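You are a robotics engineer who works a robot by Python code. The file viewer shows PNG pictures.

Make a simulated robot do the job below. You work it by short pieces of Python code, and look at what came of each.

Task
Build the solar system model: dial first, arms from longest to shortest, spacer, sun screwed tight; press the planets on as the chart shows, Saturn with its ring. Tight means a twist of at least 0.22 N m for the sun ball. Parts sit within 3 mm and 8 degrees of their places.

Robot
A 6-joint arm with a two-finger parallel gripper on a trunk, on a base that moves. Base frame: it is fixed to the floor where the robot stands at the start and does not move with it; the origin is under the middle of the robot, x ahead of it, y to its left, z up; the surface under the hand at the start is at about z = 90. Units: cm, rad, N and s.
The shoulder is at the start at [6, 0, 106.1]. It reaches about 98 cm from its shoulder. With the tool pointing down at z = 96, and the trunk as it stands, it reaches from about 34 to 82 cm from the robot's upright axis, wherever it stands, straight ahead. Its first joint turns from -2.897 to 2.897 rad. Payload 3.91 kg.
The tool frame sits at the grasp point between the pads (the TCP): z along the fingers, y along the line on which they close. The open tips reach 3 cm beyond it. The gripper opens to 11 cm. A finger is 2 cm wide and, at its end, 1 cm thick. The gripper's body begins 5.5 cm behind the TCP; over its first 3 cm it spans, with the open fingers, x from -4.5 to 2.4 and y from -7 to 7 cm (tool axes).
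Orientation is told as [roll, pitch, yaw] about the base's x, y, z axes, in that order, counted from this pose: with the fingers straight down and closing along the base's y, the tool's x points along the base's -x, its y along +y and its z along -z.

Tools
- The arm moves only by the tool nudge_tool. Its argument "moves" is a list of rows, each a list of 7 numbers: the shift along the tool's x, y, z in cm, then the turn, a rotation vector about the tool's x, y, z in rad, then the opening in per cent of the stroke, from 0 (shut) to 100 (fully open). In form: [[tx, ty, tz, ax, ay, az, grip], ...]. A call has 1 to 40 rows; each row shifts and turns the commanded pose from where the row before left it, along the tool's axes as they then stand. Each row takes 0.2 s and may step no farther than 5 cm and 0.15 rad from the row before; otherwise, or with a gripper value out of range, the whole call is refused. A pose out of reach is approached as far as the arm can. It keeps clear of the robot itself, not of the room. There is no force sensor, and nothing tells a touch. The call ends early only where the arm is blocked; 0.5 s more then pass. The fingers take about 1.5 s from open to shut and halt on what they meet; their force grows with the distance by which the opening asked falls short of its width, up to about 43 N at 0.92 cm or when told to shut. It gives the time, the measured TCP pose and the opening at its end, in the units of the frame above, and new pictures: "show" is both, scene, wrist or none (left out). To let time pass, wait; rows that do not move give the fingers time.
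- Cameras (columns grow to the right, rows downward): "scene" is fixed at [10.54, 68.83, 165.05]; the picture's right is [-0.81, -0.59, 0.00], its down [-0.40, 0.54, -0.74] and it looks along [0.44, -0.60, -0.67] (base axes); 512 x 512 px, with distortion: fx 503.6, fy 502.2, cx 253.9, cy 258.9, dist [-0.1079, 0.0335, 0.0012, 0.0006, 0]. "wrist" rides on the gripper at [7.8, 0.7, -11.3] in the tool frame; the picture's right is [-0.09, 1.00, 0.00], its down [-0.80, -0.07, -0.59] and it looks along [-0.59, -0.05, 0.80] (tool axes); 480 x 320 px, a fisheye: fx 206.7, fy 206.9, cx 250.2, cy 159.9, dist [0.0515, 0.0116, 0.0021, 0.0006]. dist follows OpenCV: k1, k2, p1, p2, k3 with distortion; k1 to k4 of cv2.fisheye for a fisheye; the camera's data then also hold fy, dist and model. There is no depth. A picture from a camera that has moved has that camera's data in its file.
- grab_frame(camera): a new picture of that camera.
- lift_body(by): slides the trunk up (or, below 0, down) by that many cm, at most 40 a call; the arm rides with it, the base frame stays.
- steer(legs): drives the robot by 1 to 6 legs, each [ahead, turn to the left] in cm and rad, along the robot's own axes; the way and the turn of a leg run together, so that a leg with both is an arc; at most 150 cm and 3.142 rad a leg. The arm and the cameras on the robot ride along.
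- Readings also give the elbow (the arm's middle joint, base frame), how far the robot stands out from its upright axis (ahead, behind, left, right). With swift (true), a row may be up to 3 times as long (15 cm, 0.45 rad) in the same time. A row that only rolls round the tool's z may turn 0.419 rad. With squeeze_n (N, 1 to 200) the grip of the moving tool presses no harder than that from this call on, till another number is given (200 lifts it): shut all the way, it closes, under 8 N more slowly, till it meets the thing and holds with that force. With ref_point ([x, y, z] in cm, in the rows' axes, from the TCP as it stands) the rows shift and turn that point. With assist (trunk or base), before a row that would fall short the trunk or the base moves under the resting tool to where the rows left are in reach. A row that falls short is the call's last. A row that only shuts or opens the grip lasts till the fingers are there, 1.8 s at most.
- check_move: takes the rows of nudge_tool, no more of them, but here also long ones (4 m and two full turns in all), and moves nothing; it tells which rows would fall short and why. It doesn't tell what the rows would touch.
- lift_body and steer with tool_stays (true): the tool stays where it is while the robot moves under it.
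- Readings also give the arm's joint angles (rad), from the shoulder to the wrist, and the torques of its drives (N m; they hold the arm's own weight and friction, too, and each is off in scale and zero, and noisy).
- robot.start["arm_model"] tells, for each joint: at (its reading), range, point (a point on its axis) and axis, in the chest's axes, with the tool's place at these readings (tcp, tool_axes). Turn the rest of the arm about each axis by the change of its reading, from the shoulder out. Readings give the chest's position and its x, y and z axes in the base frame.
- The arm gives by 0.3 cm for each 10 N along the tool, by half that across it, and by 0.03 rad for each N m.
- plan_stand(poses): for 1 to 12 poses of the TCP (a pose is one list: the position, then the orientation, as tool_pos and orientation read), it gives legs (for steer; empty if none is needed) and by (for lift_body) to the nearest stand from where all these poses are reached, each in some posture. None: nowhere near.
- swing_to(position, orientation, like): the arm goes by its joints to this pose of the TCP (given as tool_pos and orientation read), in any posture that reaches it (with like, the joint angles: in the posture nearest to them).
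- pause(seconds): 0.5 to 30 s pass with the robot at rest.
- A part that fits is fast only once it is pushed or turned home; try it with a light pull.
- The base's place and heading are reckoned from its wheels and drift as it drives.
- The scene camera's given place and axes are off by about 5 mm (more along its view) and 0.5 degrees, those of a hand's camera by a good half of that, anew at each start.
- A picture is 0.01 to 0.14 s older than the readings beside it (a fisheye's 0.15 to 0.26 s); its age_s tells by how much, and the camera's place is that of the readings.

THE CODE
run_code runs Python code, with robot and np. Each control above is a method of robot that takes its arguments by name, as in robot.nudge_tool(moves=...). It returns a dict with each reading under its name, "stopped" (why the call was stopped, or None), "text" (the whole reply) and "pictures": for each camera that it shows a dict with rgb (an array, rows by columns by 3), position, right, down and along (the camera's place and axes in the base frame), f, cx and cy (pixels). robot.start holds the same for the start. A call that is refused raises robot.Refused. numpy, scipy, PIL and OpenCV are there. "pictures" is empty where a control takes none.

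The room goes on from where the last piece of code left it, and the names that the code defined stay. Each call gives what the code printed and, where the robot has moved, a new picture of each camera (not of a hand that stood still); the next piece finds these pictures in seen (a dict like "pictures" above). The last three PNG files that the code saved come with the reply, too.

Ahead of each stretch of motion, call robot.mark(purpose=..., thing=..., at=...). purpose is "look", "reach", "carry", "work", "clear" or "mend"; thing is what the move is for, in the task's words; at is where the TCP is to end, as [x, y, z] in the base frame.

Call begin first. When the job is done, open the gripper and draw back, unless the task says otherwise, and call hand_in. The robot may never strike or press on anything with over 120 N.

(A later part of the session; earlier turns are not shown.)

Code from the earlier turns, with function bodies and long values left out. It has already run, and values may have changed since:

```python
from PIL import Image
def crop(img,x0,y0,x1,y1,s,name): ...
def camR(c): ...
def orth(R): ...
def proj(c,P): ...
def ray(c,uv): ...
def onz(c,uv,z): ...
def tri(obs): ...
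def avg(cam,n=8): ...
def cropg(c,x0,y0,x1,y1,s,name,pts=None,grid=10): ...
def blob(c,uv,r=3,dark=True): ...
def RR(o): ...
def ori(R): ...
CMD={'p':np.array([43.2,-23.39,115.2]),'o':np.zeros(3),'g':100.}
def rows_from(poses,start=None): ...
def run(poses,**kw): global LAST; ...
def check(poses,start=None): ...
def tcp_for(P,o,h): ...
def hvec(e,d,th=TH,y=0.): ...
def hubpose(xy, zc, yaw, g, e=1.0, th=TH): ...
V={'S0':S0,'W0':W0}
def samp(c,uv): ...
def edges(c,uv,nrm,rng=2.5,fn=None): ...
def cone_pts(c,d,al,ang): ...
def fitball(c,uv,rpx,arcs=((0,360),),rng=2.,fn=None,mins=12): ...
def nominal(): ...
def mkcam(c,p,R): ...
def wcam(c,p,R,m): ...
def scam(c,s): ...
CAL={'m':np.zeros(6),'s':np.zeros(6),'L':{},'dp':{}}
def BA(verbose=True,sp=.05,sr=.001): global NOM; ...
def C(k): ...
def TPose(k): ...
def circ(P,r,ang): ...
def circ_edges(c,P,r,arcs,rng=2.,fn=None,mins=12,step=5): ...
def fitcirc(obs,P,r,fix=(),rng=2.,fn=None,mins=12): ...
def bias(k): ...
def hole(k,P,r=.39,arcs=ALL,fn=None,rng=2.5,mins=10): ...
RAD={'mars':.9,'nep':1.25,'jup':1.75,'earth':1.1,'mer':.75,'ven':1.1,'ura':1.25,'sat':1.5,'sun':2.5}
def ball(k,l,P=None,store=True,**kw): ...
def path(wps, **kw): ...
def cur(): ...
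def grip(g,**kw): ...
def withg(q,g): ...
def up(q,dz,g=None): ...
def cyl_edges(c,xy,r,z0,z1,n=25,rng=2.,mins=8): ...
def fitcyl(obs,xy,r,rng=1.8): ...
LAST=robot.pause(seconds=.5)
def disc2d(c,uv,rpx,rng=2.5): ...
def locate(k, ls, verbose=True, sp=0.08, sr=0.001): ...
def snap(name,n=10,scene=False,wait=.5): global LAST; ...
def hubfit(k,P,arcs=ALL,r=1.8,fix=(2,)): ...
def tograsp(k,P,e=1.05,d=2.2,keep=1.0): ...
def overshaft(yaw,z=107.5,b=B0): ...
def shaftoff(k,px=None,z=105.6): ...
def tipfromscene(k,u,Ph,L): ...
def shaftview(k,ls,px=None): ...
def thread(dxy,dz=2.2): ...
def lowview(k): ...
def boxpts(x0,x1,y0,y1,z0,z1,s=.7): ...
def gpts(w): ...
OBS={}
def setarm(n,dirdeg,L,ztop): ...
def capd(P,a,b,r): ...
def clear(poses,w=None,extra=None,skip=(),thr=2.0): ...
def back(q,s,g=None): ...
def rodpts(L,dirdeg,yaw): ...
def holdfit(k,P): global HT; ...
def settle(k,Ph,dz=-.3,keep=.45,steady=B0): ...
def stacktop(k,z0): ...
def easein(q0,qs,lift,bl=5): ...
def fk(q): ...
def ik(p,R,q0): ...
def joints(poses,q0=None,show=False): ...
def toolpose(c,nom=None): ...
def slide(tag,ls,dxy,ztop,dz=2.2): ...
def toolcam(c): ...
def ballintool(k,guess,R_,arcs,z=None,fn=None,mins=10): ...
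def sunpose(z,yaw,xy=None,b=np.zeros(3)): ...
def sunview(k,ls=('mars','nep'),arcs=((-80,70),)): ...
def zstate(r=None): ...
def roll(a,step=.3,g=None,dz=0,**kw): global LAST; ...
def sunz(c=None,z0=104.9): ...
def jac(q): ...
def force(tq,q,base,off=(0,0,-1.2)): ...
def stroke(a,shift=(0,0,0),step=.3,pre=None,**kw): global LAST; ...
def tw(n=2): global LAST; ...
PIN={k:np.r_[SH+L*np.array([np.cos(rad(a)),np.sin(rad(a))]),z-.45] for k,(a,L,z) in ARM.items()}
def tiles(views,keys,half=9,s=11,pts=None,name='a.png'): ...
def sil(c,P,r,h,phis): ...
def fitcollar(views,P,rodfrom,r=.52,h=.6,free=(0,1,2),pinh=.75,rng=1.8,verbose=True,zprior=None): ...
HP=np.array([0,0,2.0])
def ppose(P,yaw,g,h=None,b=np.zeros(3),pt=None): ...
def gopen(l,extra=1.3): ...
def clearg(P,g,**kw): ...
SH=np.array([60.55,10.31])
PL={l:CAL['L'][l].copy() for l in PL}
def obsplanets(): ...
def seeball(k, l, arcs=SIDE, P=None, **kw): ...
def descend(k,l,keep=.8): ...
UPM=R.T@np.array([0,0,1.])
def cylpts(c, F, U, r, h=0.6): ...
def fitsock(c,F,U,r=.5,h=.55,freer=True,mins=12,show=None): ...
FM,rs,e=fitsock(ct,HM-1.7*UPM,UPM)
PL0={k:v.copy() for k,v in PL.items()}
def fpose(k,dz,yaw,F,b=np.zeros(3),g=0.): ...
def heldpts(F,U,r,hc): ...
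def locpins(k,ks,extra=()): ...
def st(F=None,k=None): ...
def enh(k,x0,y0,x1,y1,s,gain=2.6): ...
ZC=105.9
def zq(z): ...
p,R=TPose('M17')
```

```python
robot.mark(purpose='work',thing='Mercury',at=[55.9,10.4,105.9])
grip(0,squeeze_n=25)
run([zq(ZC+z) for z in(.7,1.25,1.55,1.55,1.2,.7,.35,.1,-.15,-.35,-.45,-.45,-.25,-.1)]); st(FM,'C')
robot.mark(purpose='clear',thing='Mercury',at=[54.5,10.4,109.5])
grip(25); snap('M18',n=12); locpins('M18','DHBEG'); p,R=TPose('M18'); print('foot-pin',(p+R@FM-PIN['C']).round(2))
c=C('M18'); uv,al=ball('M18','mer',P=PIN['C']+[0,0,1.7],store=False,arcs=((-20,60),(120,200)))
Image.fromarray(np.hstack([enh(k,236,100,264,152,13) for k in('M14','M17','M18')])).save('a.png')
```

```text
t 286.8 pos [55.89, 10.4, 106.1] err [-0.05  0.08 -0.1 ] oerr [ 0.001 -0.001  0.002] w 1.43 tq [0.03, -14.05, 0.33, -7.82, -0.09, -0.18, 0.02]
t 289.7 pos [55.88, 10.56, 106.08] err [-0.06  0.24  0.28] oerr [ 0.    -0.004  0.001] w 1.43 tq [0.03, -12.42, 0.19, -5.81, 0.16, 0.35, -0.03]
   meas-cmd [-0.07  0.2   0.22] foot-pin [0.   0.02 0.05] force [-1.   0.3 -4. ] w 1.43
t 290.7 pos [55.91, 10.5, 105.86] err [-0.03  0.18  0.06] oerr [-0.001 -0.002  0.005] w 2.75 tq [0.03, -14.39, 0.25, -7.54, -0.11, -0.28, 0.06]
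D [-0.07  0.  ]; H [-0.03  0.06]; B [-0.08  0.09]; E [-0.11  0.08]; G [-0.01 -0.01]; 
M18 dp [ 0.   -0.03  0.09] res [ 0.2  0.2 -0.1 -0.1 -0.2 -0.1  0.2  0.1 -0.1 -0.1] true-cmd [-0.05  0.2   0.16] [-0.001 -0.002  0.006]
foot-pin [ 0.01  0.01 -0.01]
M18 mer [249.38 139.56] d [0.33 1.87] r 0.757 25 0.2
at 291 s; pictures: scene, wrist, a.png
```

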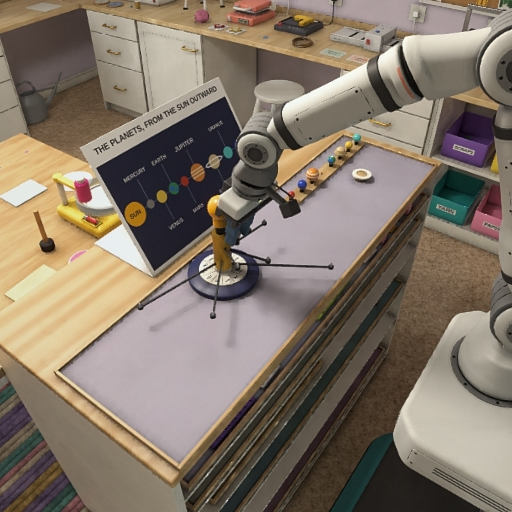

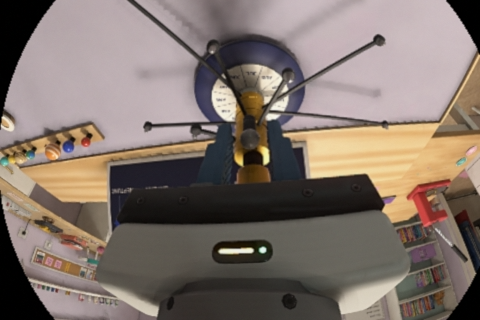

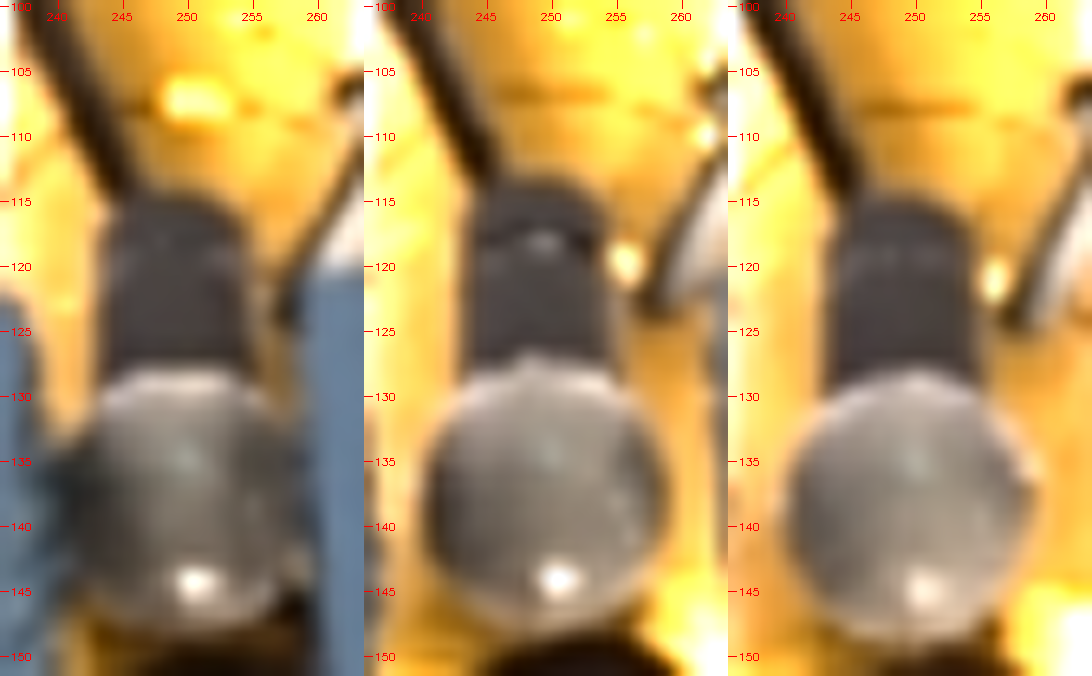

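```python
HC={l:round(PL0[l][2]-91.65,2) for l in PL0}; print(HC)
PINOF=dict(mer='C',ven='B',earth='D',mars='H',jup='E',sat='G',ura='F',nep='A'); NAME=dict(mer='Mercury',ven='Venus',earth='Earth',mars='Mars',jup='Jupiter',sat='Saturn',ura='Uranus',nep='Neptune')
def placed(l):
    P=PIN[PINOF[l]]+[0,0,HC[l]]; OBS[l]=(P,P,RAD[l]+(.3 if l=='sat' else 0)); CAL['L'].pop(l,None)
placed('mer')
def Fnom(l): return np.array(HP)-HC[l]*UPM
def placeclear(l,yaws):
    s_=dict(CMD)
    for y in yaws:
        q=fpose(PINOF[l],-.3,np.radians(y),Fnom(l)); CMD.update(p=up(q,1.5)[:3],o=q[3:6]); print(y,end=' '); clear([q],w=2*RAD[l]+1.3,thr=2.2,skip=('pin'+PINOF[l],'rod'+PINOF[l],l))
    CMD.update(s_)
placeclear('ven',[0,15,30,45,60])
g=gopen('ven'); qg=ppose(PL['ven'],np.radians(-55),g,b=np.array([.03,.08,0])); qh=up(qg,2.6); q0=cur()
w1=back(q0,4.2); w1[0]-=.3; w2=q0.copy(); w2[:3]=[54.5,-3,110.5]; w2[5]=np.radians(-12); w2[6]=g; w3=up(qh,3.5); w3[:2]+=[-1,3]
P=path([w1,w2,w3,up(qh,.5)],blend=[2,8,4],acc=1.8); P=np.vstack([P,[up(qh,.15)],[qh]]); clear(P,thr=2); Q=joints(P); check(P)
s_=dict(CMD); CMD.update(p=qh[:3],o=qh[3:6],g=g); clear([qg],thr=2); CMD.update(s_)
```

```text
{'mer': np.float64(1.7), 'ven': np.float64(1.97), 'earth': np.float64(1.92), 'mars': np.float64(1.76), 'jup': np.float64(2.54), 'sat': np.float64(2.23), 'ura': np.float64(1.99), 'nep': np.float64(2.06)}
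0 rows 1 {('finger', 'stack'): (1.37, 0), ('finger', 'spc'): (1.82, 0), ('finger', 'pinC'): (1.88, 0), ('finger', 'sun'): (1.0, 0), ('finger', 'neck'): (1.29, 0), ('finger', 'mer'): (1.01, 0), ('body', 'sun'): (0.51, 0)}
15 rows 1 {('finger', 'stack'): (1.66, 0), ('finger', 'rodC'): (2.1, 0), ('finger', 'sun'): (1.86, 0), ('finger', 'neck'): (2.11, 0), ('finger', 'mer'): (1.22, 0), ('body', 'sun'): (0.94, 0)}
30 rows 1 {('finger', 'rodC'): (2.11, 0), ('finger', 'pinC'): (2.01, 0), ('finger', 'mer'): (1.35, 0), ('body', 'sun'): (1.53, 0)}
45 rows 1 {('finger', 'pinC'): (2.04, 0), ('finger', 'mer'): (1.9, 0), ('body', 'sun'): (1.99, 0)}
60 rows 1 {('body', 'sun'): (2.18, 0)}
rows 20 {('finger', 'sat'): (1.79, 16), ('finger', 'ven'): (1.15, 19), ('finger', 'rodC'): (1.44, 0), ('finger', 'pinC'): (0.82, 0), ('finger', 'sun'): (1.9, 2), ('finger', 'mer'): (0.44, 0)}
end [ 0.7   0.91  0.    1.03 -0.08  0.95  0.3 ] max step [0.09 0.09 0.   0.14 0.01 0.06 0.04] min [-0.24  0.14  0.    1.02 -0.11  0.7   0.18] max [ 0.7   0.91  0.    1.95 -0.05  0.96  0.34] err 0.0
every row is in reach
rows 1 {('finger', 'sat'): (1.21, 0), ('finger', 'ven'): (0.58, 0), ('finger', 'ura'): (1.71, 0), ('finger', 'rack'): (1.25, 0), ('finger', 'table'): (1.95, 0)}
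at 291 s; pictures: scene, wrist
```

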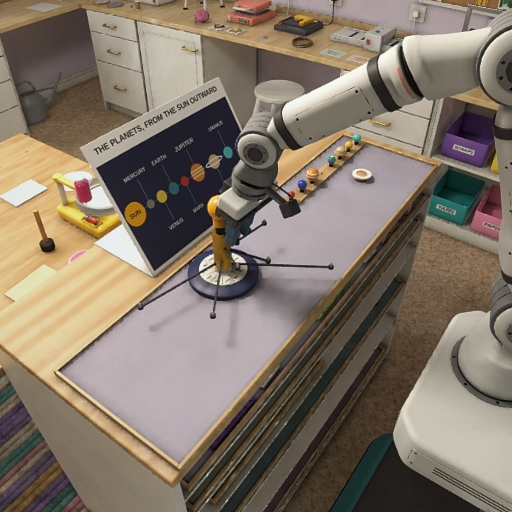

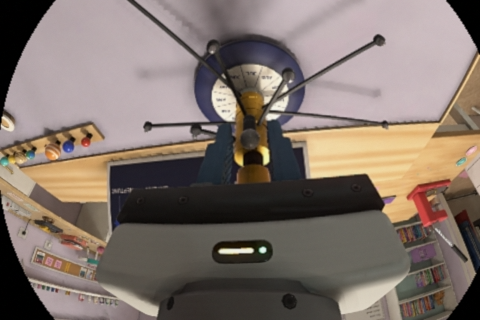

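```python
def leave(q0,wps,qh,blend,s=3.4):
    # straight out along the fingers first, then on a blended path to the hover
    a=back(q0,s); w1=back(q0,s+2.2)
    P=path([w1]+wps+[up(qh,.5)],blend=[2]+blend,acc=1.2,start=dict(p=a[:3],o=a[3:6],g=a[6]))
    return np.vstack([[back(q0,.5)],[back(q0,1.7)],[a],P,[up(qh,.15)],[qh]])
w3=up(qh,3.5); w3[:2]+=[-1,2]
P=leave(q0,[w2,w3],qh,[8,4]); print(P[:6].round(1)); clear(P,thr=2)
robot.mark(purpose='clear',thing='Mercury',at=list(P[3,:3].round(1)))
robot.mark(purpose='reach',thing='Venus',at=list(qg[:3].round(1)))
run(P); snap('V1',scene=True); locate('V1',['earth','jup','ven']); h,hk,uv=seeball('V1','ven')
cropg(V['V1'],170,40,330,180,6,'a.png',proj(C('V1'),[PL[l] for l in PL]));
```

```text
[[ 55.8  10.3 106.3   0.   -0.3  -0.   25. ]
 [ 55.5  10.3 107.4   0.   -0.3  -0.   25. ]
 [ 55.1  10.3 109.1   0.   -0.3  -0.   25. ]
 [ 54.6  10.2 110.6   0.   -0.3  -0.   25. ]
 [ 54.5   6.4 111.    0.   -0.3  -0.1  31.6]
 [ 54.5   2.3 110.8   0.   -0.3  -0.1  31.6]]
rows 22 {('finger', 'sat'): (1.88, 21), ('finger', 'ven'): (1.15, 21), ('finger', 'rodC'): (1.34, 0), ('finger', 'pinC'): (0.76, 0), ('finger', 'sun'): (1.81, 4), ('finger', 'mer'): (0.44, 0)}
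t 295.8 pos [62.61, -49.05, 97.96] err [ 0.07  0.11 -0.19] oerr [ 0.005 -0.003  0.001] w 3.43 tq [-0.05, -26.26, 0.33, -8.4, -0.09, -0.27, 0.02]
V1 earth [325.5   17.43] d [1.   0.63] r 1.069 56 0.12
V1 jup [ 437.43 -103.96] d [5.2  0.04] r 1.854 6 0.18
V1 ven [247.51 117.22] d [ 0.55 -0.08] r 1.078 58 0.13
V1 dp [ 0.   -0.02 -0.12] res [ 0.9 -0.2 -0.6 -0.1 -0.3  0.5] true-cmd [ 0.14  0.11 -0.26] [-0.    -0.01   0.008]
V1 ven [247.58 117.55] d [ 0.37 -0.18] r 1.053 35 0.11
in tool: seen [ 0.71 -0.08  4.24] map [ 0.69 -0.11  4.24]
at 296 s; pictures: scene, wrist, a.png
```

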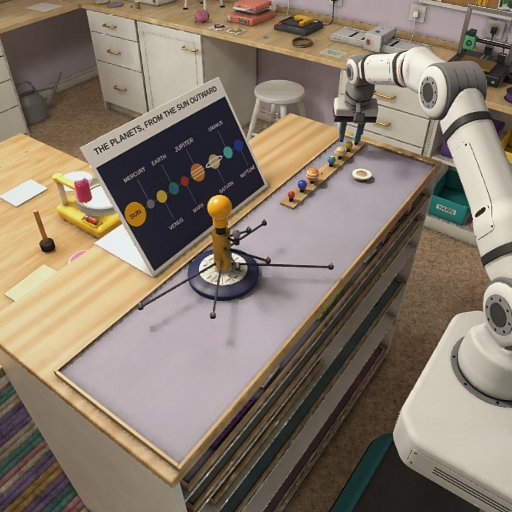

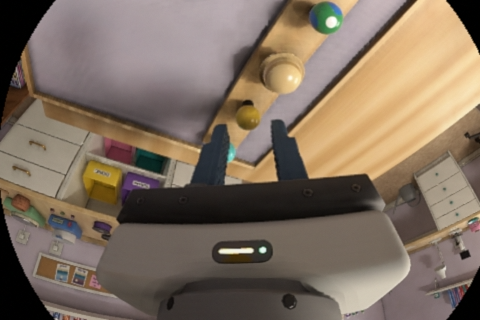

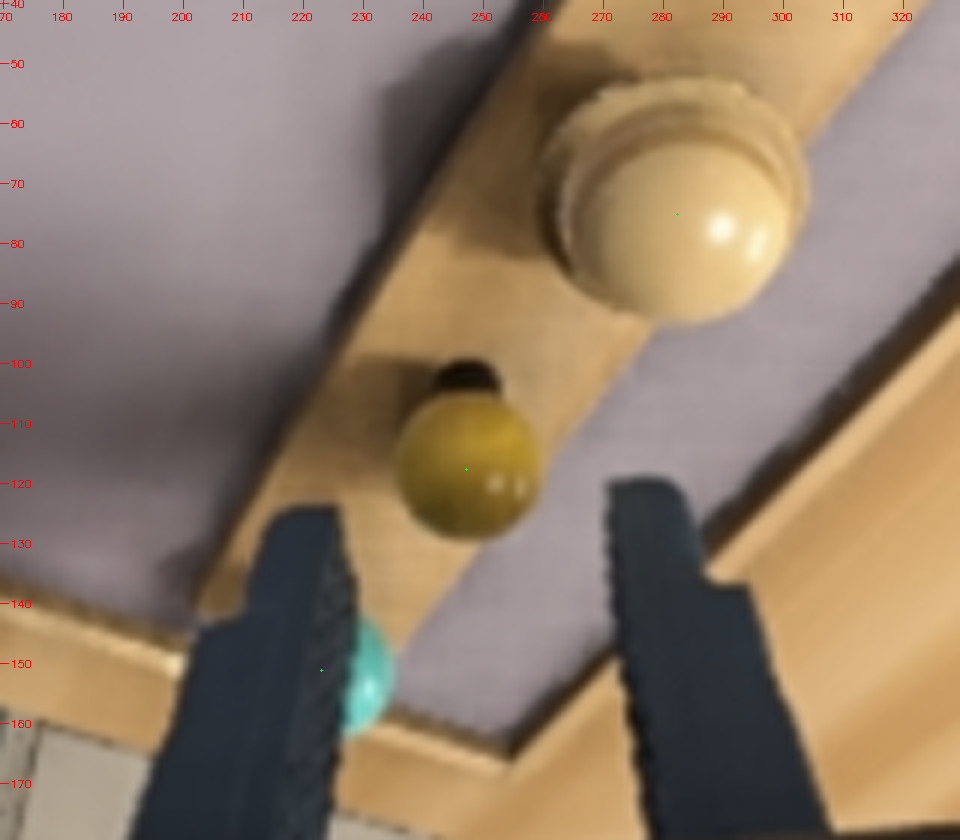

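```python
def reloc(k,ls):
    CAL['dp'].pop(k,None); V[k]['lm']={}; c=C(k)
    ls=[l for l in ls if (lambda u:15<u[0]<465 and 14<u[1]<175)(proj(c,CAL['L'][l])[0])]
    locate(k,ls)
reloc('V1',['earth','ven'])
descend('V1','ven',keep=.5); snap('V2'); reloc('V2',['earth','ven']); h,hk,uv=seeball('V2','ven')
cropg(V['V2'],200,90,300,180,8,'a.png',uv);
```

```text
V1 earth [325.5   17.43] d [1.   0.63] r 1.069 56 0.12
V1 ven [247.51 117.22] d [ 0.55 -0.08] r 1.078 58 0.13
V1 dp [-0.06 -0.01  0.02] res [-0.1 -0.1  0.1  0.1] true-cmd [ 0.07  0.12 -0.12] [ 0.004 -0.004  0.004]
V1 ven [247.58 117.55] d [-0.07  0.2 ] r 1.063 35 0.11
in tool: seen [ 0.63 -0.09  4.4 ] map [ 0.65 -0.08  4.4 ]
shift [-0.02 -0.03 -2.54]
t 297.5 pos [62.75, -49.09, 95.5] err [ 0.23  0.1  -0.11] oerr [ 0.005 -0.003  0.001] w 3.43 tq [-0.02, -26.64, 0.26, -8.19, -0.01, -0.19, 0.0]
V2 earth [338.32  27.55] d [1.14 0.76] r 1.068 55 0.1
V2 ven [247.75 136.21] d [ 0.83 -0.65] r 1.083 55 0.06
V2 dp [-0.09 -0.01  0.08] res [-0.1 -0.1  0.2  0.2] true-cmd [0.13 0.14 0.06] [ 0.004 -0.003  0.003]
V2 ven [247.74 136.3 ] d [-0.2  -0.11] r 1.084 33 0.08
in tool: seen [ 0.08 -0.11  2.11] map [ 0.06 -0.09  2.11]
at 298 s; pictures: scene, wrist, a.png
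```

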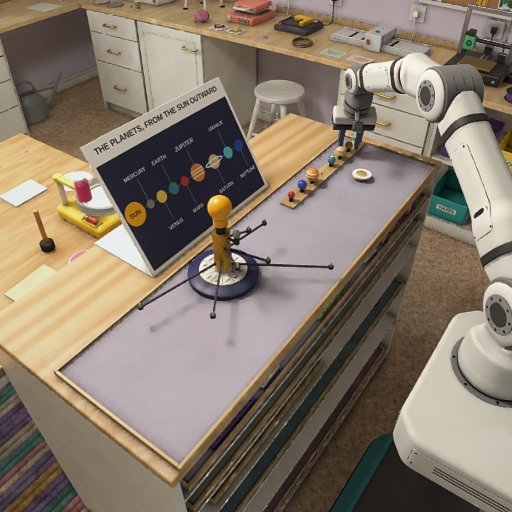

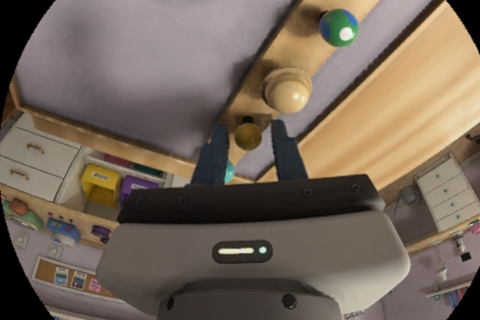

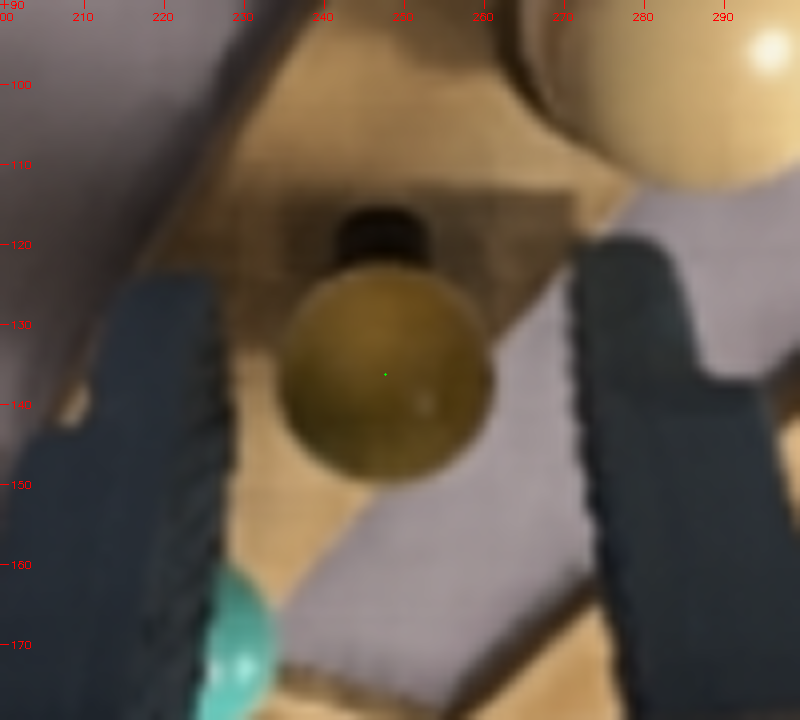

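```python
def closeon(l,h,k,sq=25,gain=.9):
    q=cur(); R=RR(q[3:6]); P=[]
    if abs(h[1])>.05: q[:3]+=R[:,1]*h[1]*gain; P.append(q.copy())
    run(P+[withg(q,0)],squeeze_n=sq); snap(k)
def inhand(l,k,ls):
    reloc(k,ls); p,R=TPose(k); U=R.T@np.array([0,0,1.]); Hm=R.T@(PL[l]-p); ct=toolcam(V[k])
    uv,al,e2,r_,_=ballintool(k,Hm,RAD[l],((60,120),(235,305)))
    t=((Hm-ct['position'])@U)/(r_@U); Hs=ct['position']+t*r_
    F,rs,e=fitsock(ct,Hm-HC[l]*U,U,h=.3,freer=False,mins=6)
    print('ball map',Hm.round(2),'seen',Hs.round(2),'foot map',(Hm-HC[l]*U).round(2),'tilt deg',np.degrees(np.arccos((Hs-F)@U/np.linalg.norm(Hs-F))).round(1))
    cropg(V[k],222,100,278,165,12,'a.png',np.vstack([e,e2])); return F,U,Hs
closeon('ven',h,'V3'); FV,UV,HV=inhand('ven','V3',['earth'])
```

```text
t 299.2 pos [62.7, -48.99, 95.55] err [ 0.26  0.25 -0.06] oerr [ 0.003 -0.003  0.001] w 2.04 tq [-0.35, -25.54, 0.24, -8.42, -0.08, -0.09, 0.05]
V3 earth [339.68  28.86] d [2.43 0.3 ] r 1.065 55 0.09
V3 dp [-0.1  -0.07 -0.05] res [-0. -0.] true-cmd [ 0.15  0.2  -0.11] [ 0.004 -0.001  0.002]
uv [249.23 137.06] n 22 res 0.06 by radius [-0.03  0.    2.16]
foot [0.61 0.   3.82] moved [ 0.13 -0.04] r 0.5 n 23 res 0.1
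ball map [-0.02 -0.05  1.95] seen [0.11 0.02 1.92] foot map [ 0.49 -0.05  3.85] tilt deg 0.5
at 300 s; pictures: scene, wrist, a.png
```

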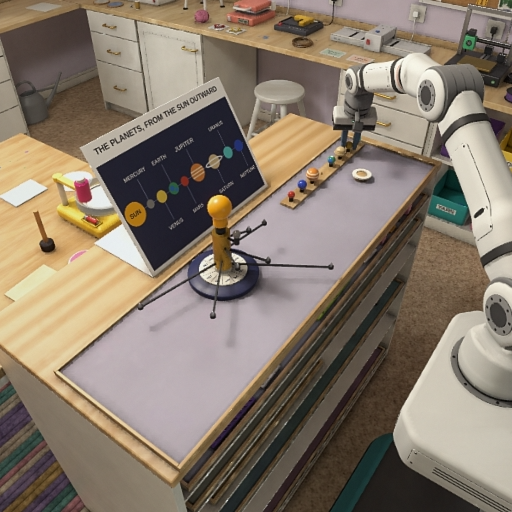

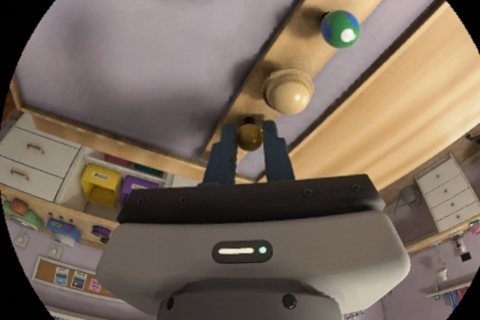

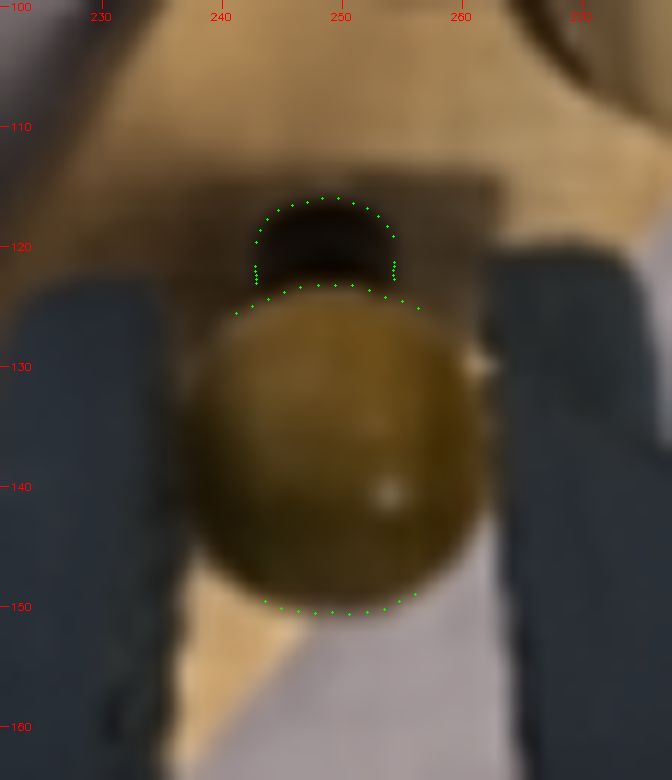

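```python
def inhand(l,k,ls,guess=None):
    ct=toolcam(V[k]); uv,al,e2,r_,_=ballintool(k,np.array(HP)+[0,0,.05] if guess is None else guess,RAD[l],((60,120),(235,305)))
    CAL['dp'].pop(k,None); V[k]['lm']={l:uv}; c=C(k)
    locate(k,[x for x in ls if (lambda u:15<u[0]<465 and 14<u[1]<175)(proj(c,CAL['L'][x])[0])])
    p,R=TPose(k); U=R.T@np.array([0,0,1.]); Hm=R.T@(PL[l]-p)
    t=((Hm-ct['position'])@U)/(r_@U); Hs=ct['position']+t*r_
    F,rs,e=fitsock(ct,Hm-HC[l]*U,U,h=.3,freer=False,mins=6)
    print('ball map',Hm.round(2),'seen',Hs.round(2),'foot map',(Hm-HC[l]*U).round(2),'tilt deg',np.degrees(np.arccos((Hs-F)@U/np.linalg.norm(Hs-F))).round(1))
    cropg(V[k],222,100,278,165,12,'a.png',np.vstack([e,e2])); return F,U,Hs
FV,UV,HV=inhand('ven','V3',['earth'])
def carry(q0,wps,qs,blend,lift=4.5):
    # straight up off the peg, then a blended path, easing in along the fingers
    a=up(q0,1.3); app=qs.copy(); app[:3]+=2.2*np.array([0,0,1.])-RR(qs[3:6])[:,2]*[3,3,0]; b=qs+(app-qs)*.38
    P=path([up(q0,lift)]+wps+[app,b],blend=[3]+blend+[2.5],acc=1.5,start=dict(p=a[:3],o=a[3:6],g=a[6]))
    return np.vstack([[up(q0,.4)],[a],P,[qs+(app-qs)*.16],[up(qs,.1)],[qs]])
OBS.pop('ven',None); PL.pop('ven',None)
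yw=np.radians(45); qs=fpose('B',1.35,yw,FV,np.array([-.05,.15,.05])); q0=cur()
mid=qs.copy(); mid[:3]=[56.8,-8,109]; mid[5]=np.radians(28)
P=carry(q0,[mid],qs,[7]); print(P[:,[0,1,2,5]].round(1)); clear(P,w=2.2,extra=heldpts(FV,UV,1.09,1.97),thr=2.2); Q=joints(P); check(P)
```

```text
uv [249.23 137.06] n 22 res 0.06 by radius [-0.03  0.    2.16]
V3 earth [339.68  28.86] d [2.43 0.3 ] r 1.065 55 0.09
V3 dp [-0.16 -0.08  0.11] res [ 0.1  0.1 -0.1 -0.1] true-cmd [0.09 0.2  0.05] [ 0.003 -0.002  0.003]
foot [ 0.53 -0.01  4.01] moved [0.03 0.01] r 0.5 n 23 res 0.08
ball map [-0.02  0.01  2.11] seen [-0.    0.01  2.11] foot map [0.5  0.   4.01] tilt deg 0.6
[[ 62.4 -49.2  96.   -1. ]
 [ 62.4 -49.2  96.9  -1. ]
 [ 62.4 -49.2  98.2  -1. ]
 [ 62.1 -46.9 100.6  -0.9]
 [ 61.6 -43.  101.5  -0.7]
 [ 61.1 -39.2 102.3  -0.6]
 [ 60.5 -35.3 103.1  -0.5]
 [ 60.  -31.4 104.   -0.3]
 [ 59.5 -27.5 104.8  -0.2]
 [ 58.9 -23.7 105.6  -0.1]
 [ 58.4 -19.8 106.5   0.1]
 [ 57.9 -15.9 107.3   0.2]
 [ 57.4 -12.  108.1   0.3]
 [ 57.   -8.  108.6   0.5]
 [ 56.8  -3.9 108.8   0.6]
 [ 56.8   0.2 108.7   0.7]
 [ 56.9   3.8 108.3   0.8]
 [ 57.2   4.4 107.2   0.8]
 [ 57.3   4.5 106.8   0.8]
 [ 57.4   4.6 106.5   0.8]
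 [ 57.4   4.6 106.4   0.8]]
rows 21 {('finger', 'sat'): (1.3, 0), ('finger', 'ura'): (1.75, 1), ('finger', 'rack'): (1.24, 0), ('finger', 'pinB'): (1.68, 20), ('finger', 'table'): (2.1, 0), ('held', 'sat'): (1.49, 4), ('held', 'rack'): (0.33, 0), ('held', 'rodB'): (1.35, 20), ('held', 'pinB'): (0.53, 20), ('held', 'table'): (1.25, 0)}
end [-0.02  0.28  0.    1.88  0.25  0.81 -0.93] max step [0.08 0.09 0.   0.15 0.04 0.06 0.12] min [-0.02  0.24  0.    1.03 -0.08  0.79 -0.93] max [0.7  0.93 0.   1.88 0.25 0.95 0.3 ] err 0.0
every row is in reach
at 300 s; pictures: scene, wrist, a.png
```

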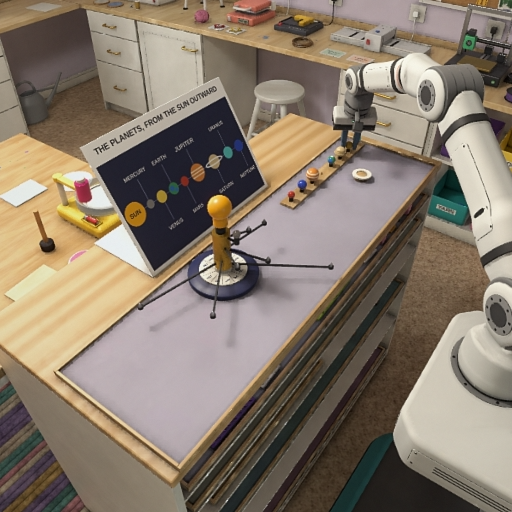

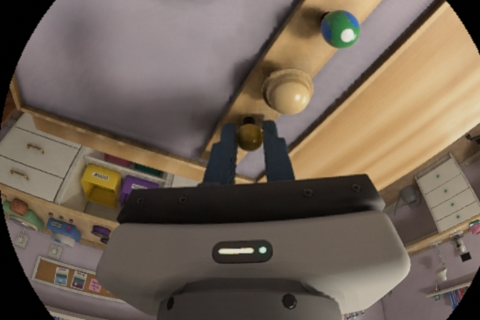

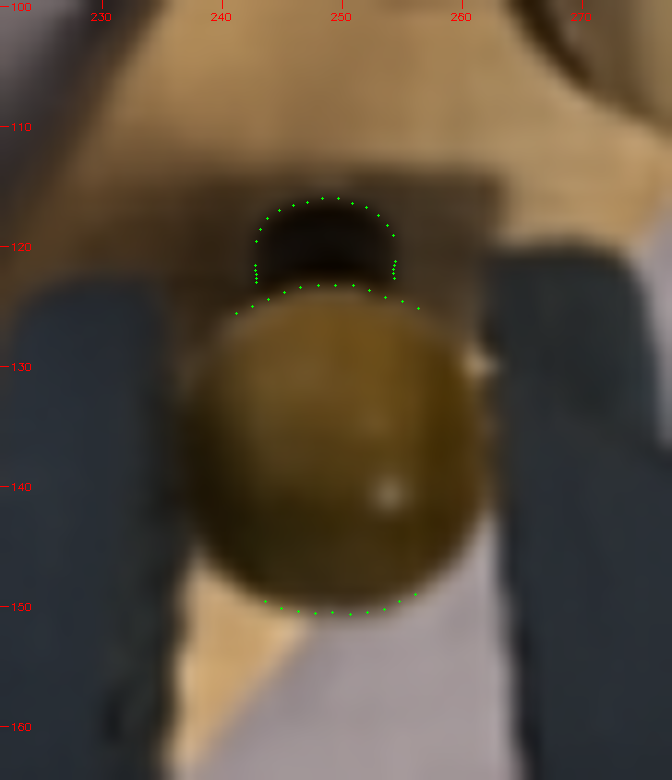

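```python
P=carry(q0,[mid],qs,[7],lift=6.5); clear(P,w=2.2,extra=heldpts(FV,UV,1.09,1.97),thr=2.2)
robot.mark(purpose='carry',thing='Venus',at=list(up(qs,-1.35)[:3].round(1)))
run(P); snap('V4',scene=True)
def showpins(k,ks,F,U,tgt):
    c=C(k); a=np.linspace(0,2*np.pi,16,endpoint=False); pts=proj(c,np.vstack([circ(PIN[n],.53,a) for n in ks]))
    cropg(V[k],60,0,440,190,3,'a.png',pts,grid=20)
    pp,nn=cylpts(c,PIN[tgt]-[0,0,.55],np.array([0,0,1.]),.52); p2,_=cylpts(c,PIN[tgt],np.array([0,0,1.]),.28); p3,_=cylpts(toolcam(V[k]),F,U,.52,h=.3)
    im=np.clip(V[k]['rgbf']*1.6,0,255).astype(np.uint8); cropg(im,230,92,270,135,18,'b.png',np.vstack([pp,p2,p3]))
showpins('V4','BDHEGFA',FV,UV,'B')
```

```text
rows 21 {('finger', 'sat'): (1.3, 0), ('finger', 'ura'): (1.75, 1), ('finger', 'rack'): (1.24, 0), ('finger', 'pinB'): (1.68, 20), ('finger', 'table'): (2.1, 0), ('held', 'rack'): (0.33, 0), ('held', 'rodB'): (1.35, 20), ('held', 'pinB'): (0.53, 20), ('held', 'table'): (1.25, 0)}
t 304.3 pos [57.36, 4.53, 106.54] err [-0.03 -0.05  0.13] oerr [ 0.005 -0.004  0.002] w 2.04 tq [-0.41, -14.84, 0.41, -8.08, 0.16, -0.07, 0.06]
at 305 s; pictures: scene, wrist, a.png, b.png
```

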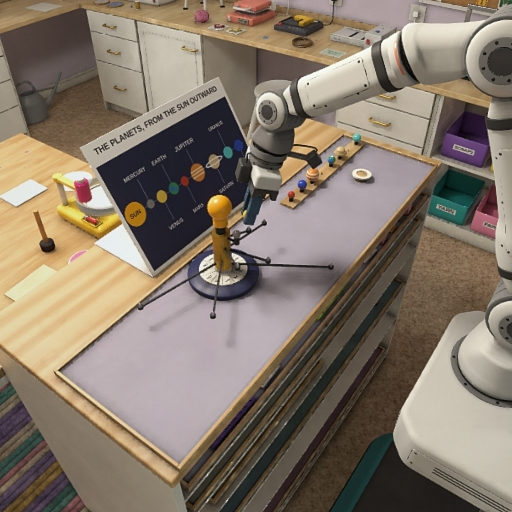

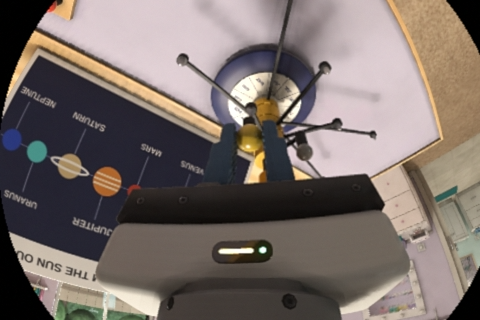

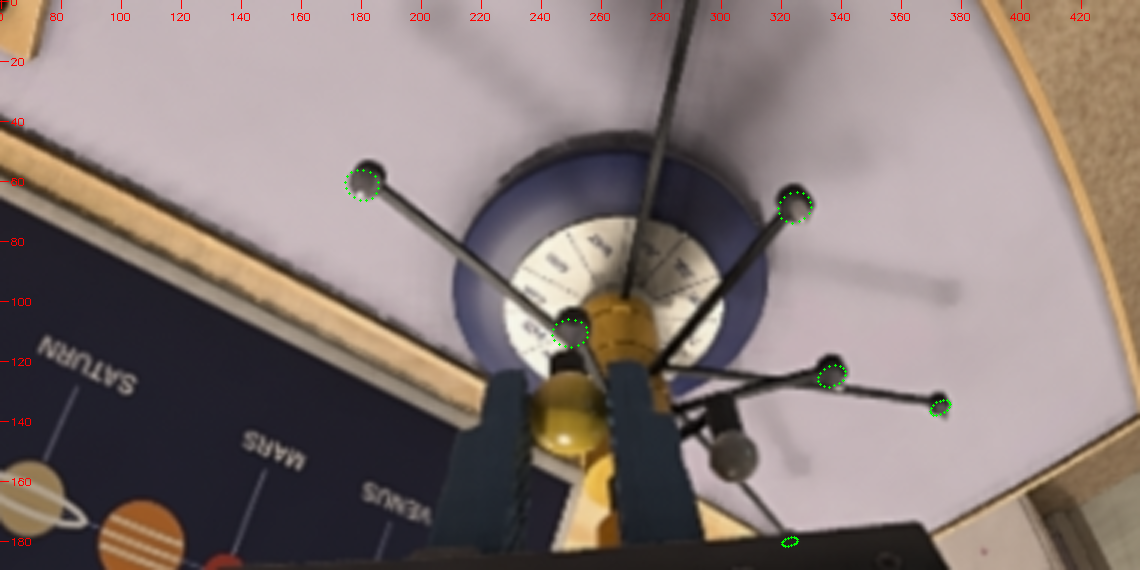

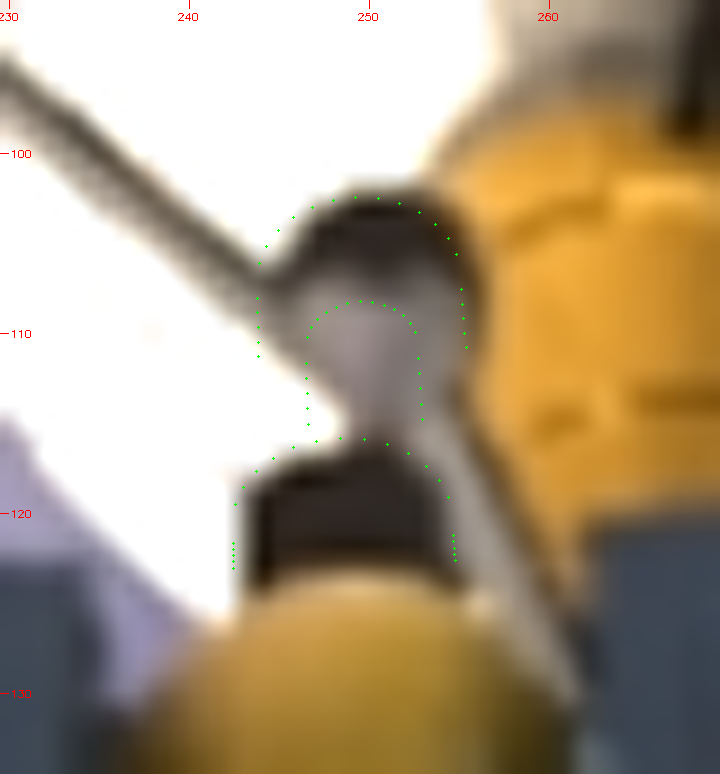

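```python
locpins('V4','EHDGB'); p,R=TPose('V4'); ct=toolcam(V['V4']); F2,rs,e=fitsock(ct,FV,UV,r=.49,h=.3,freer=False,mins=8)
print('foot-pin',(p+R@FV-PIN['B']).round(2),(p+R@F2-PIN['B']).round(2)); x=fitcollar(['V4'],PIN['B'],SH,free=(0,1)); print((x[:3]-PIN['B']).round(2))
uv,al=ball('V4','mer',P=PIN['C']+[0,0,1.7],store=False,arcs=((-30,200),)); print(onz(C('V4'),uv,PIN['C'][2]+1.7)-PIN['C'])
print(LAST['joint torques'])
```

```text
E [-0.14  0.05]; H [-0.07  0.05]; D [-0.08  0.02]; G [-0.03  0.02]; B [-0.11  0.05]; 
V4 dp [ 0.08 -0.06  0.05] res [ 0.   0.1  0.  -0.1 -0.   0.1  0.1 -0.1 -0.1 -0. ] true-cmd [ 0.09 -0.05  0.12] [ 0.004 -0.004  0.003]
foot [ 0.54 -0.01  4.  ] moved [ 0.02 -0.  ] r 0.49 n 23 res 0.14
foot-pin [ 0.14 -0.17  1.43] [ 0.13 -0.19  1.43]
V4 27 [-0.1  0. ]; 
[-0.  0.  0.]
V4 mer [304.06 152.11] d [-0.1   0.94] r 0.763 38 0.07
[[0.09135548 0.10050394 1.7       ]]
[0.07, -15.51, 0.29, -7.85, 0.2, -0.08, 0.01]
at 305 s; pictures: none, as the robot has not moved
```

```python
def totip(k,F,tgt,gain=.65,h=.85):
    p,R=TPose(k); d=p+R@F-PIN[tgt]; q=cur(); q[:2]-=gain*d[:2]; dz=h-d[2]+.5*bias(k)[0][2]
    run([up(q,dz*.4),up(q,dz*.8),up(q,dz)])
def off(k,F,tgt,ks,extra=()):
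    locpins(k,ks,extra); p,R=TPose(k); d=p+R@F-PIN[tgt]; print('foot-pin',d.round(2)); return d
TQ0=np.array(LAST['joint torques'])
robot.mark(purpose='work',thing='Venus',at=list(up(qs,-1.4)[:3].round(1)))
totip('V4',FV,'B'); snap('V5'); d=off('V5',FV,'B','EHDG'); showpins('V5','BDHEGFA',FV,UV,'B'); st(FV,'B')
```

```text
t 305.7 pos [57.19, 4.7, 105.86] err [-0.11  0.   -0.03] oerr [ 0.005 -0.004  0.002] w 2.04 tq [0.3, -15.83, 0.37, -7.55, 0.27, -0.15, -0.02]
E [-0.12  0.03]; H [-0.05  0.03]; D [-0.08 -0.06]; G [ 0.02 -0.04]; 
V5 dp [ 0.05 -0.05  0.09] res [ 0.   0.1 -0.1 -0.2 -0.1  0.2  0.2 -0.2] true-cmd [-0.01 -0.02  0.09] [ 0.004 -0.005  0.004]
foot-pin [-0.06 -0.03  0.87]
   meas-cmd [-0.07  0.    0.02] foot-pin [-0.12 -0.01  0.8 ] force [-0.1  0.1 -0.2] w 2.04
at 306 s; pictures: scene, wrist, a.png, b.png
```

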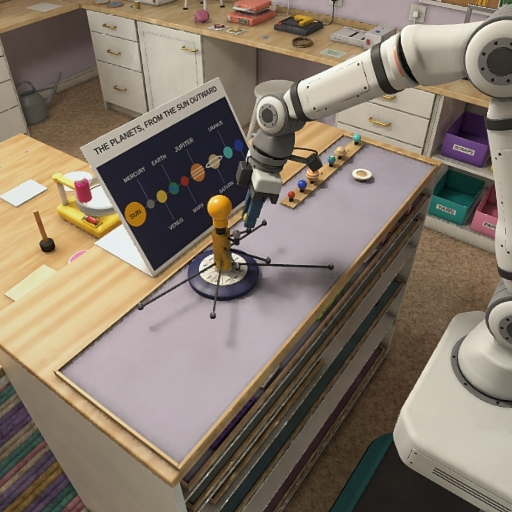

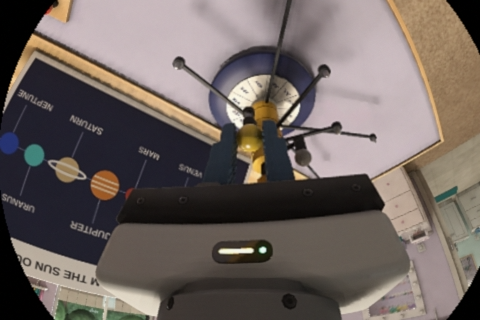

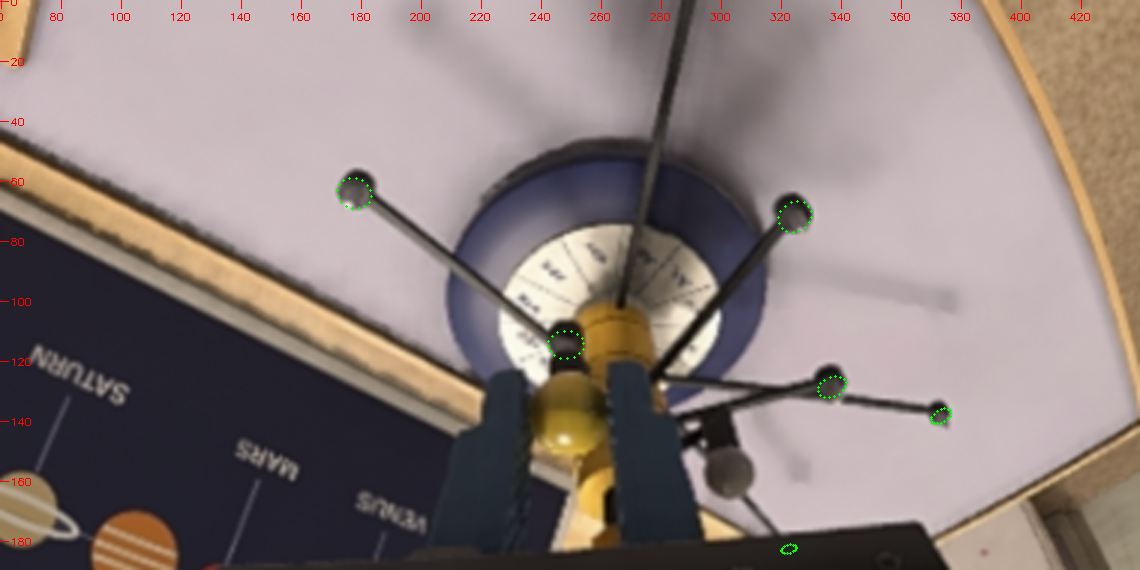

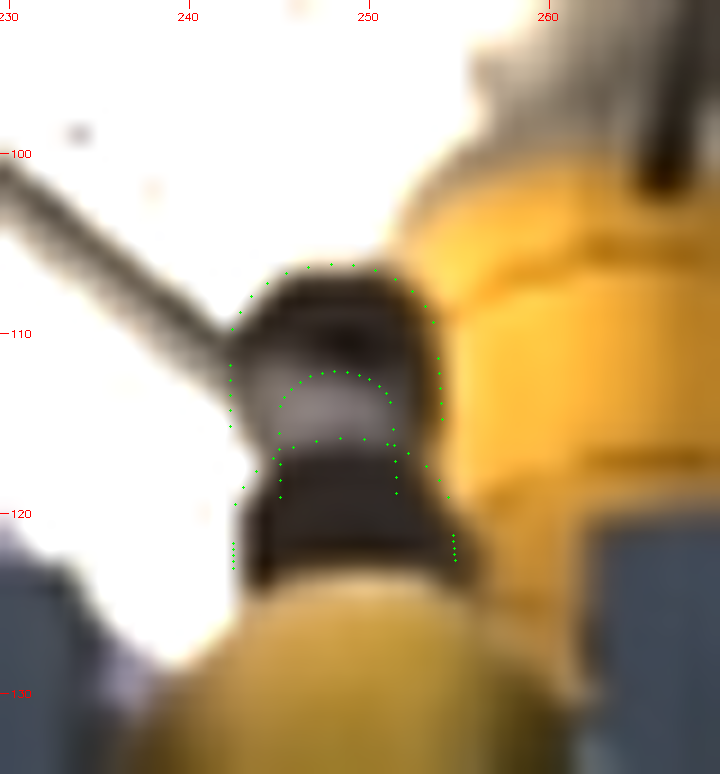

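```python
def press(k,F,tgt,over=.5,gain=.5):
    p,R=TPose(k); d=p+R@F-PIN[tgt]; q=cur(); q[:2]-=gain*d[:2]; q[2]+=bias(k)[0][2]-d[2]; z0=CMD['p'][2]-q[2]
    run([up(q,z) for z in(z0-.2,z0*.5,.15,-.1,-.3,-over)]); st(F,tgt); return q
qz=press('V5',FV,'B'); snap('V6'); d=off('V6',FV,'B','EHDG'); st(FV,'B')
Image.fromarray(np.hstack([enh(k,232,100,268,155,12,2.) for k in('V5','V6')])).save('a.png')
```

```text
t 307.6 pos [57.27, 4.77, 105.12] err [-0.06  0.06  0.52] oerr [ 0.    -0.006  0.002] w 2.04 tq [-0.55, -11.05, 0.5, -3.86, 0.24, 0.5, -0.02]
   meas-cmd [-0.02  0.06  0.44] foot-pin [-0.02  0.06 -0.06] force [-1.2  1.8 -9.2] w 2.04
E [-0.12  0.09]; H [-0.03  0.05]; D [-0.06 -0.02]; G [-0.   -0.07]; 
V6 dp [ 0.03 -0.1   0.11] res [-0.   0.1 -0.  -0.2 -0.   0.   0.1  0. ] true-cmd [-0.01  0.01  0.53] [-0.    -0.005  0.004]
foot-pin [-0.01  0.    0.03]
   meas-cmd [-0.06  0.1   0.43] foot-pin [-0.06  0.09 -0.07] force [-1.3  1.8 -8.8] w 2.04
at 308 s; pictures: scene, wrist, a.png
```

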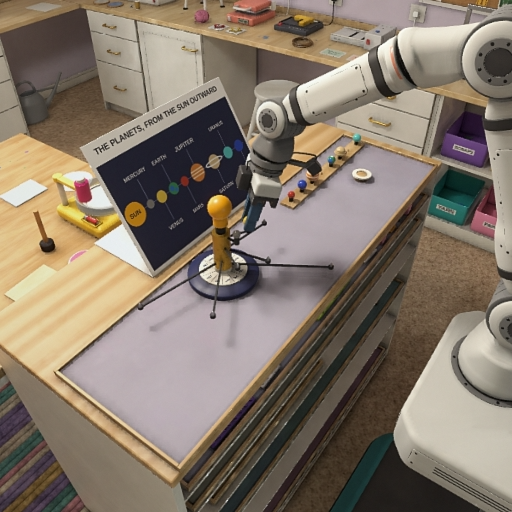

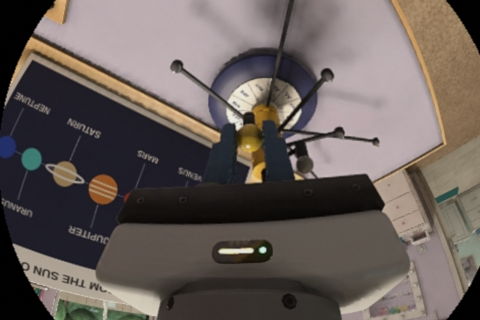

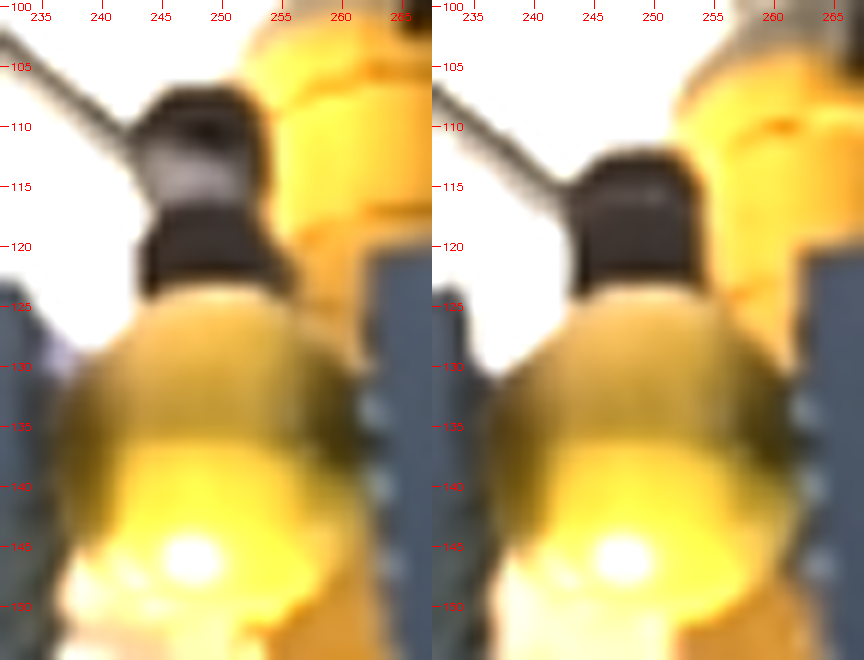

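```python
run([up(qz,-.25),up(qz,-.08)]); run([up(qz,-.08)]*4,squeeze_n=1); st(FV,'B')
run([up(qz,z) for z in(.08,.22,.35)]); snap('V7'); d=off('V7',FV,'B','EHDG'); st(FV,'B')
Image.fromarray(np.hstack([enh(k,232,100,268,155,12,2.) for k in('V6','V7')])).save('a.png')
```

```text
t 308.8 pos [57.28, 4.79, 105.12] err [-0.05  0.08  0.1 ] oerr [ 0.001 -0.002  0.002] w 2.04 tq [-1.42, -15.68, 0.47, -7.08, 0.38, 0.45, 0.07]
t 310.0 pos [57.27, 4.8, 105.12] err [-0.06  0.09  0.1 ] oerr [-0.001 -0.002  0.001] w 2.09 tq [-1.47, -15.37, 0.48, -6.47, 0.33, 0.3, 0.05]
   meas-cmd [-0.07  0.11  0.05] foot-pin [-0.07  0.09 -0.03] force [-1.5  1.8 -1.4] w 2.09
t 310.8 pos [57.23, 4.9, 105.49] err [-0.1   0.19  0.04] oerr [-0.005 -0.001  0.002] w 2.09 tq [-0.64, -15.65, 0.16, -7.84, 0.42, 0.18, 0.06]
E [-0.19  0.05]; H [-0.07  0.02]; D [-0.08 -0.04]; G [-0.01 -0.07]; 
V7 dp [ 0.07 -0.06  0.11] res [-0.   0.2 -0.1 -0.1  0.  -0.   0.2 -0.1] true-cmd [-0.03  0.05  0.11] [-0.002 -0.001  0.004]
foot-pin [-0.04  0.03  0.46]
   meas-cmd [-0.09  0.08 -0.03] foot-pin [-0.1   0.05  0.32] force [-0.3  0.8  0.2] w 2.09
at 311 s; pictures: scene, wrist, a.png
```

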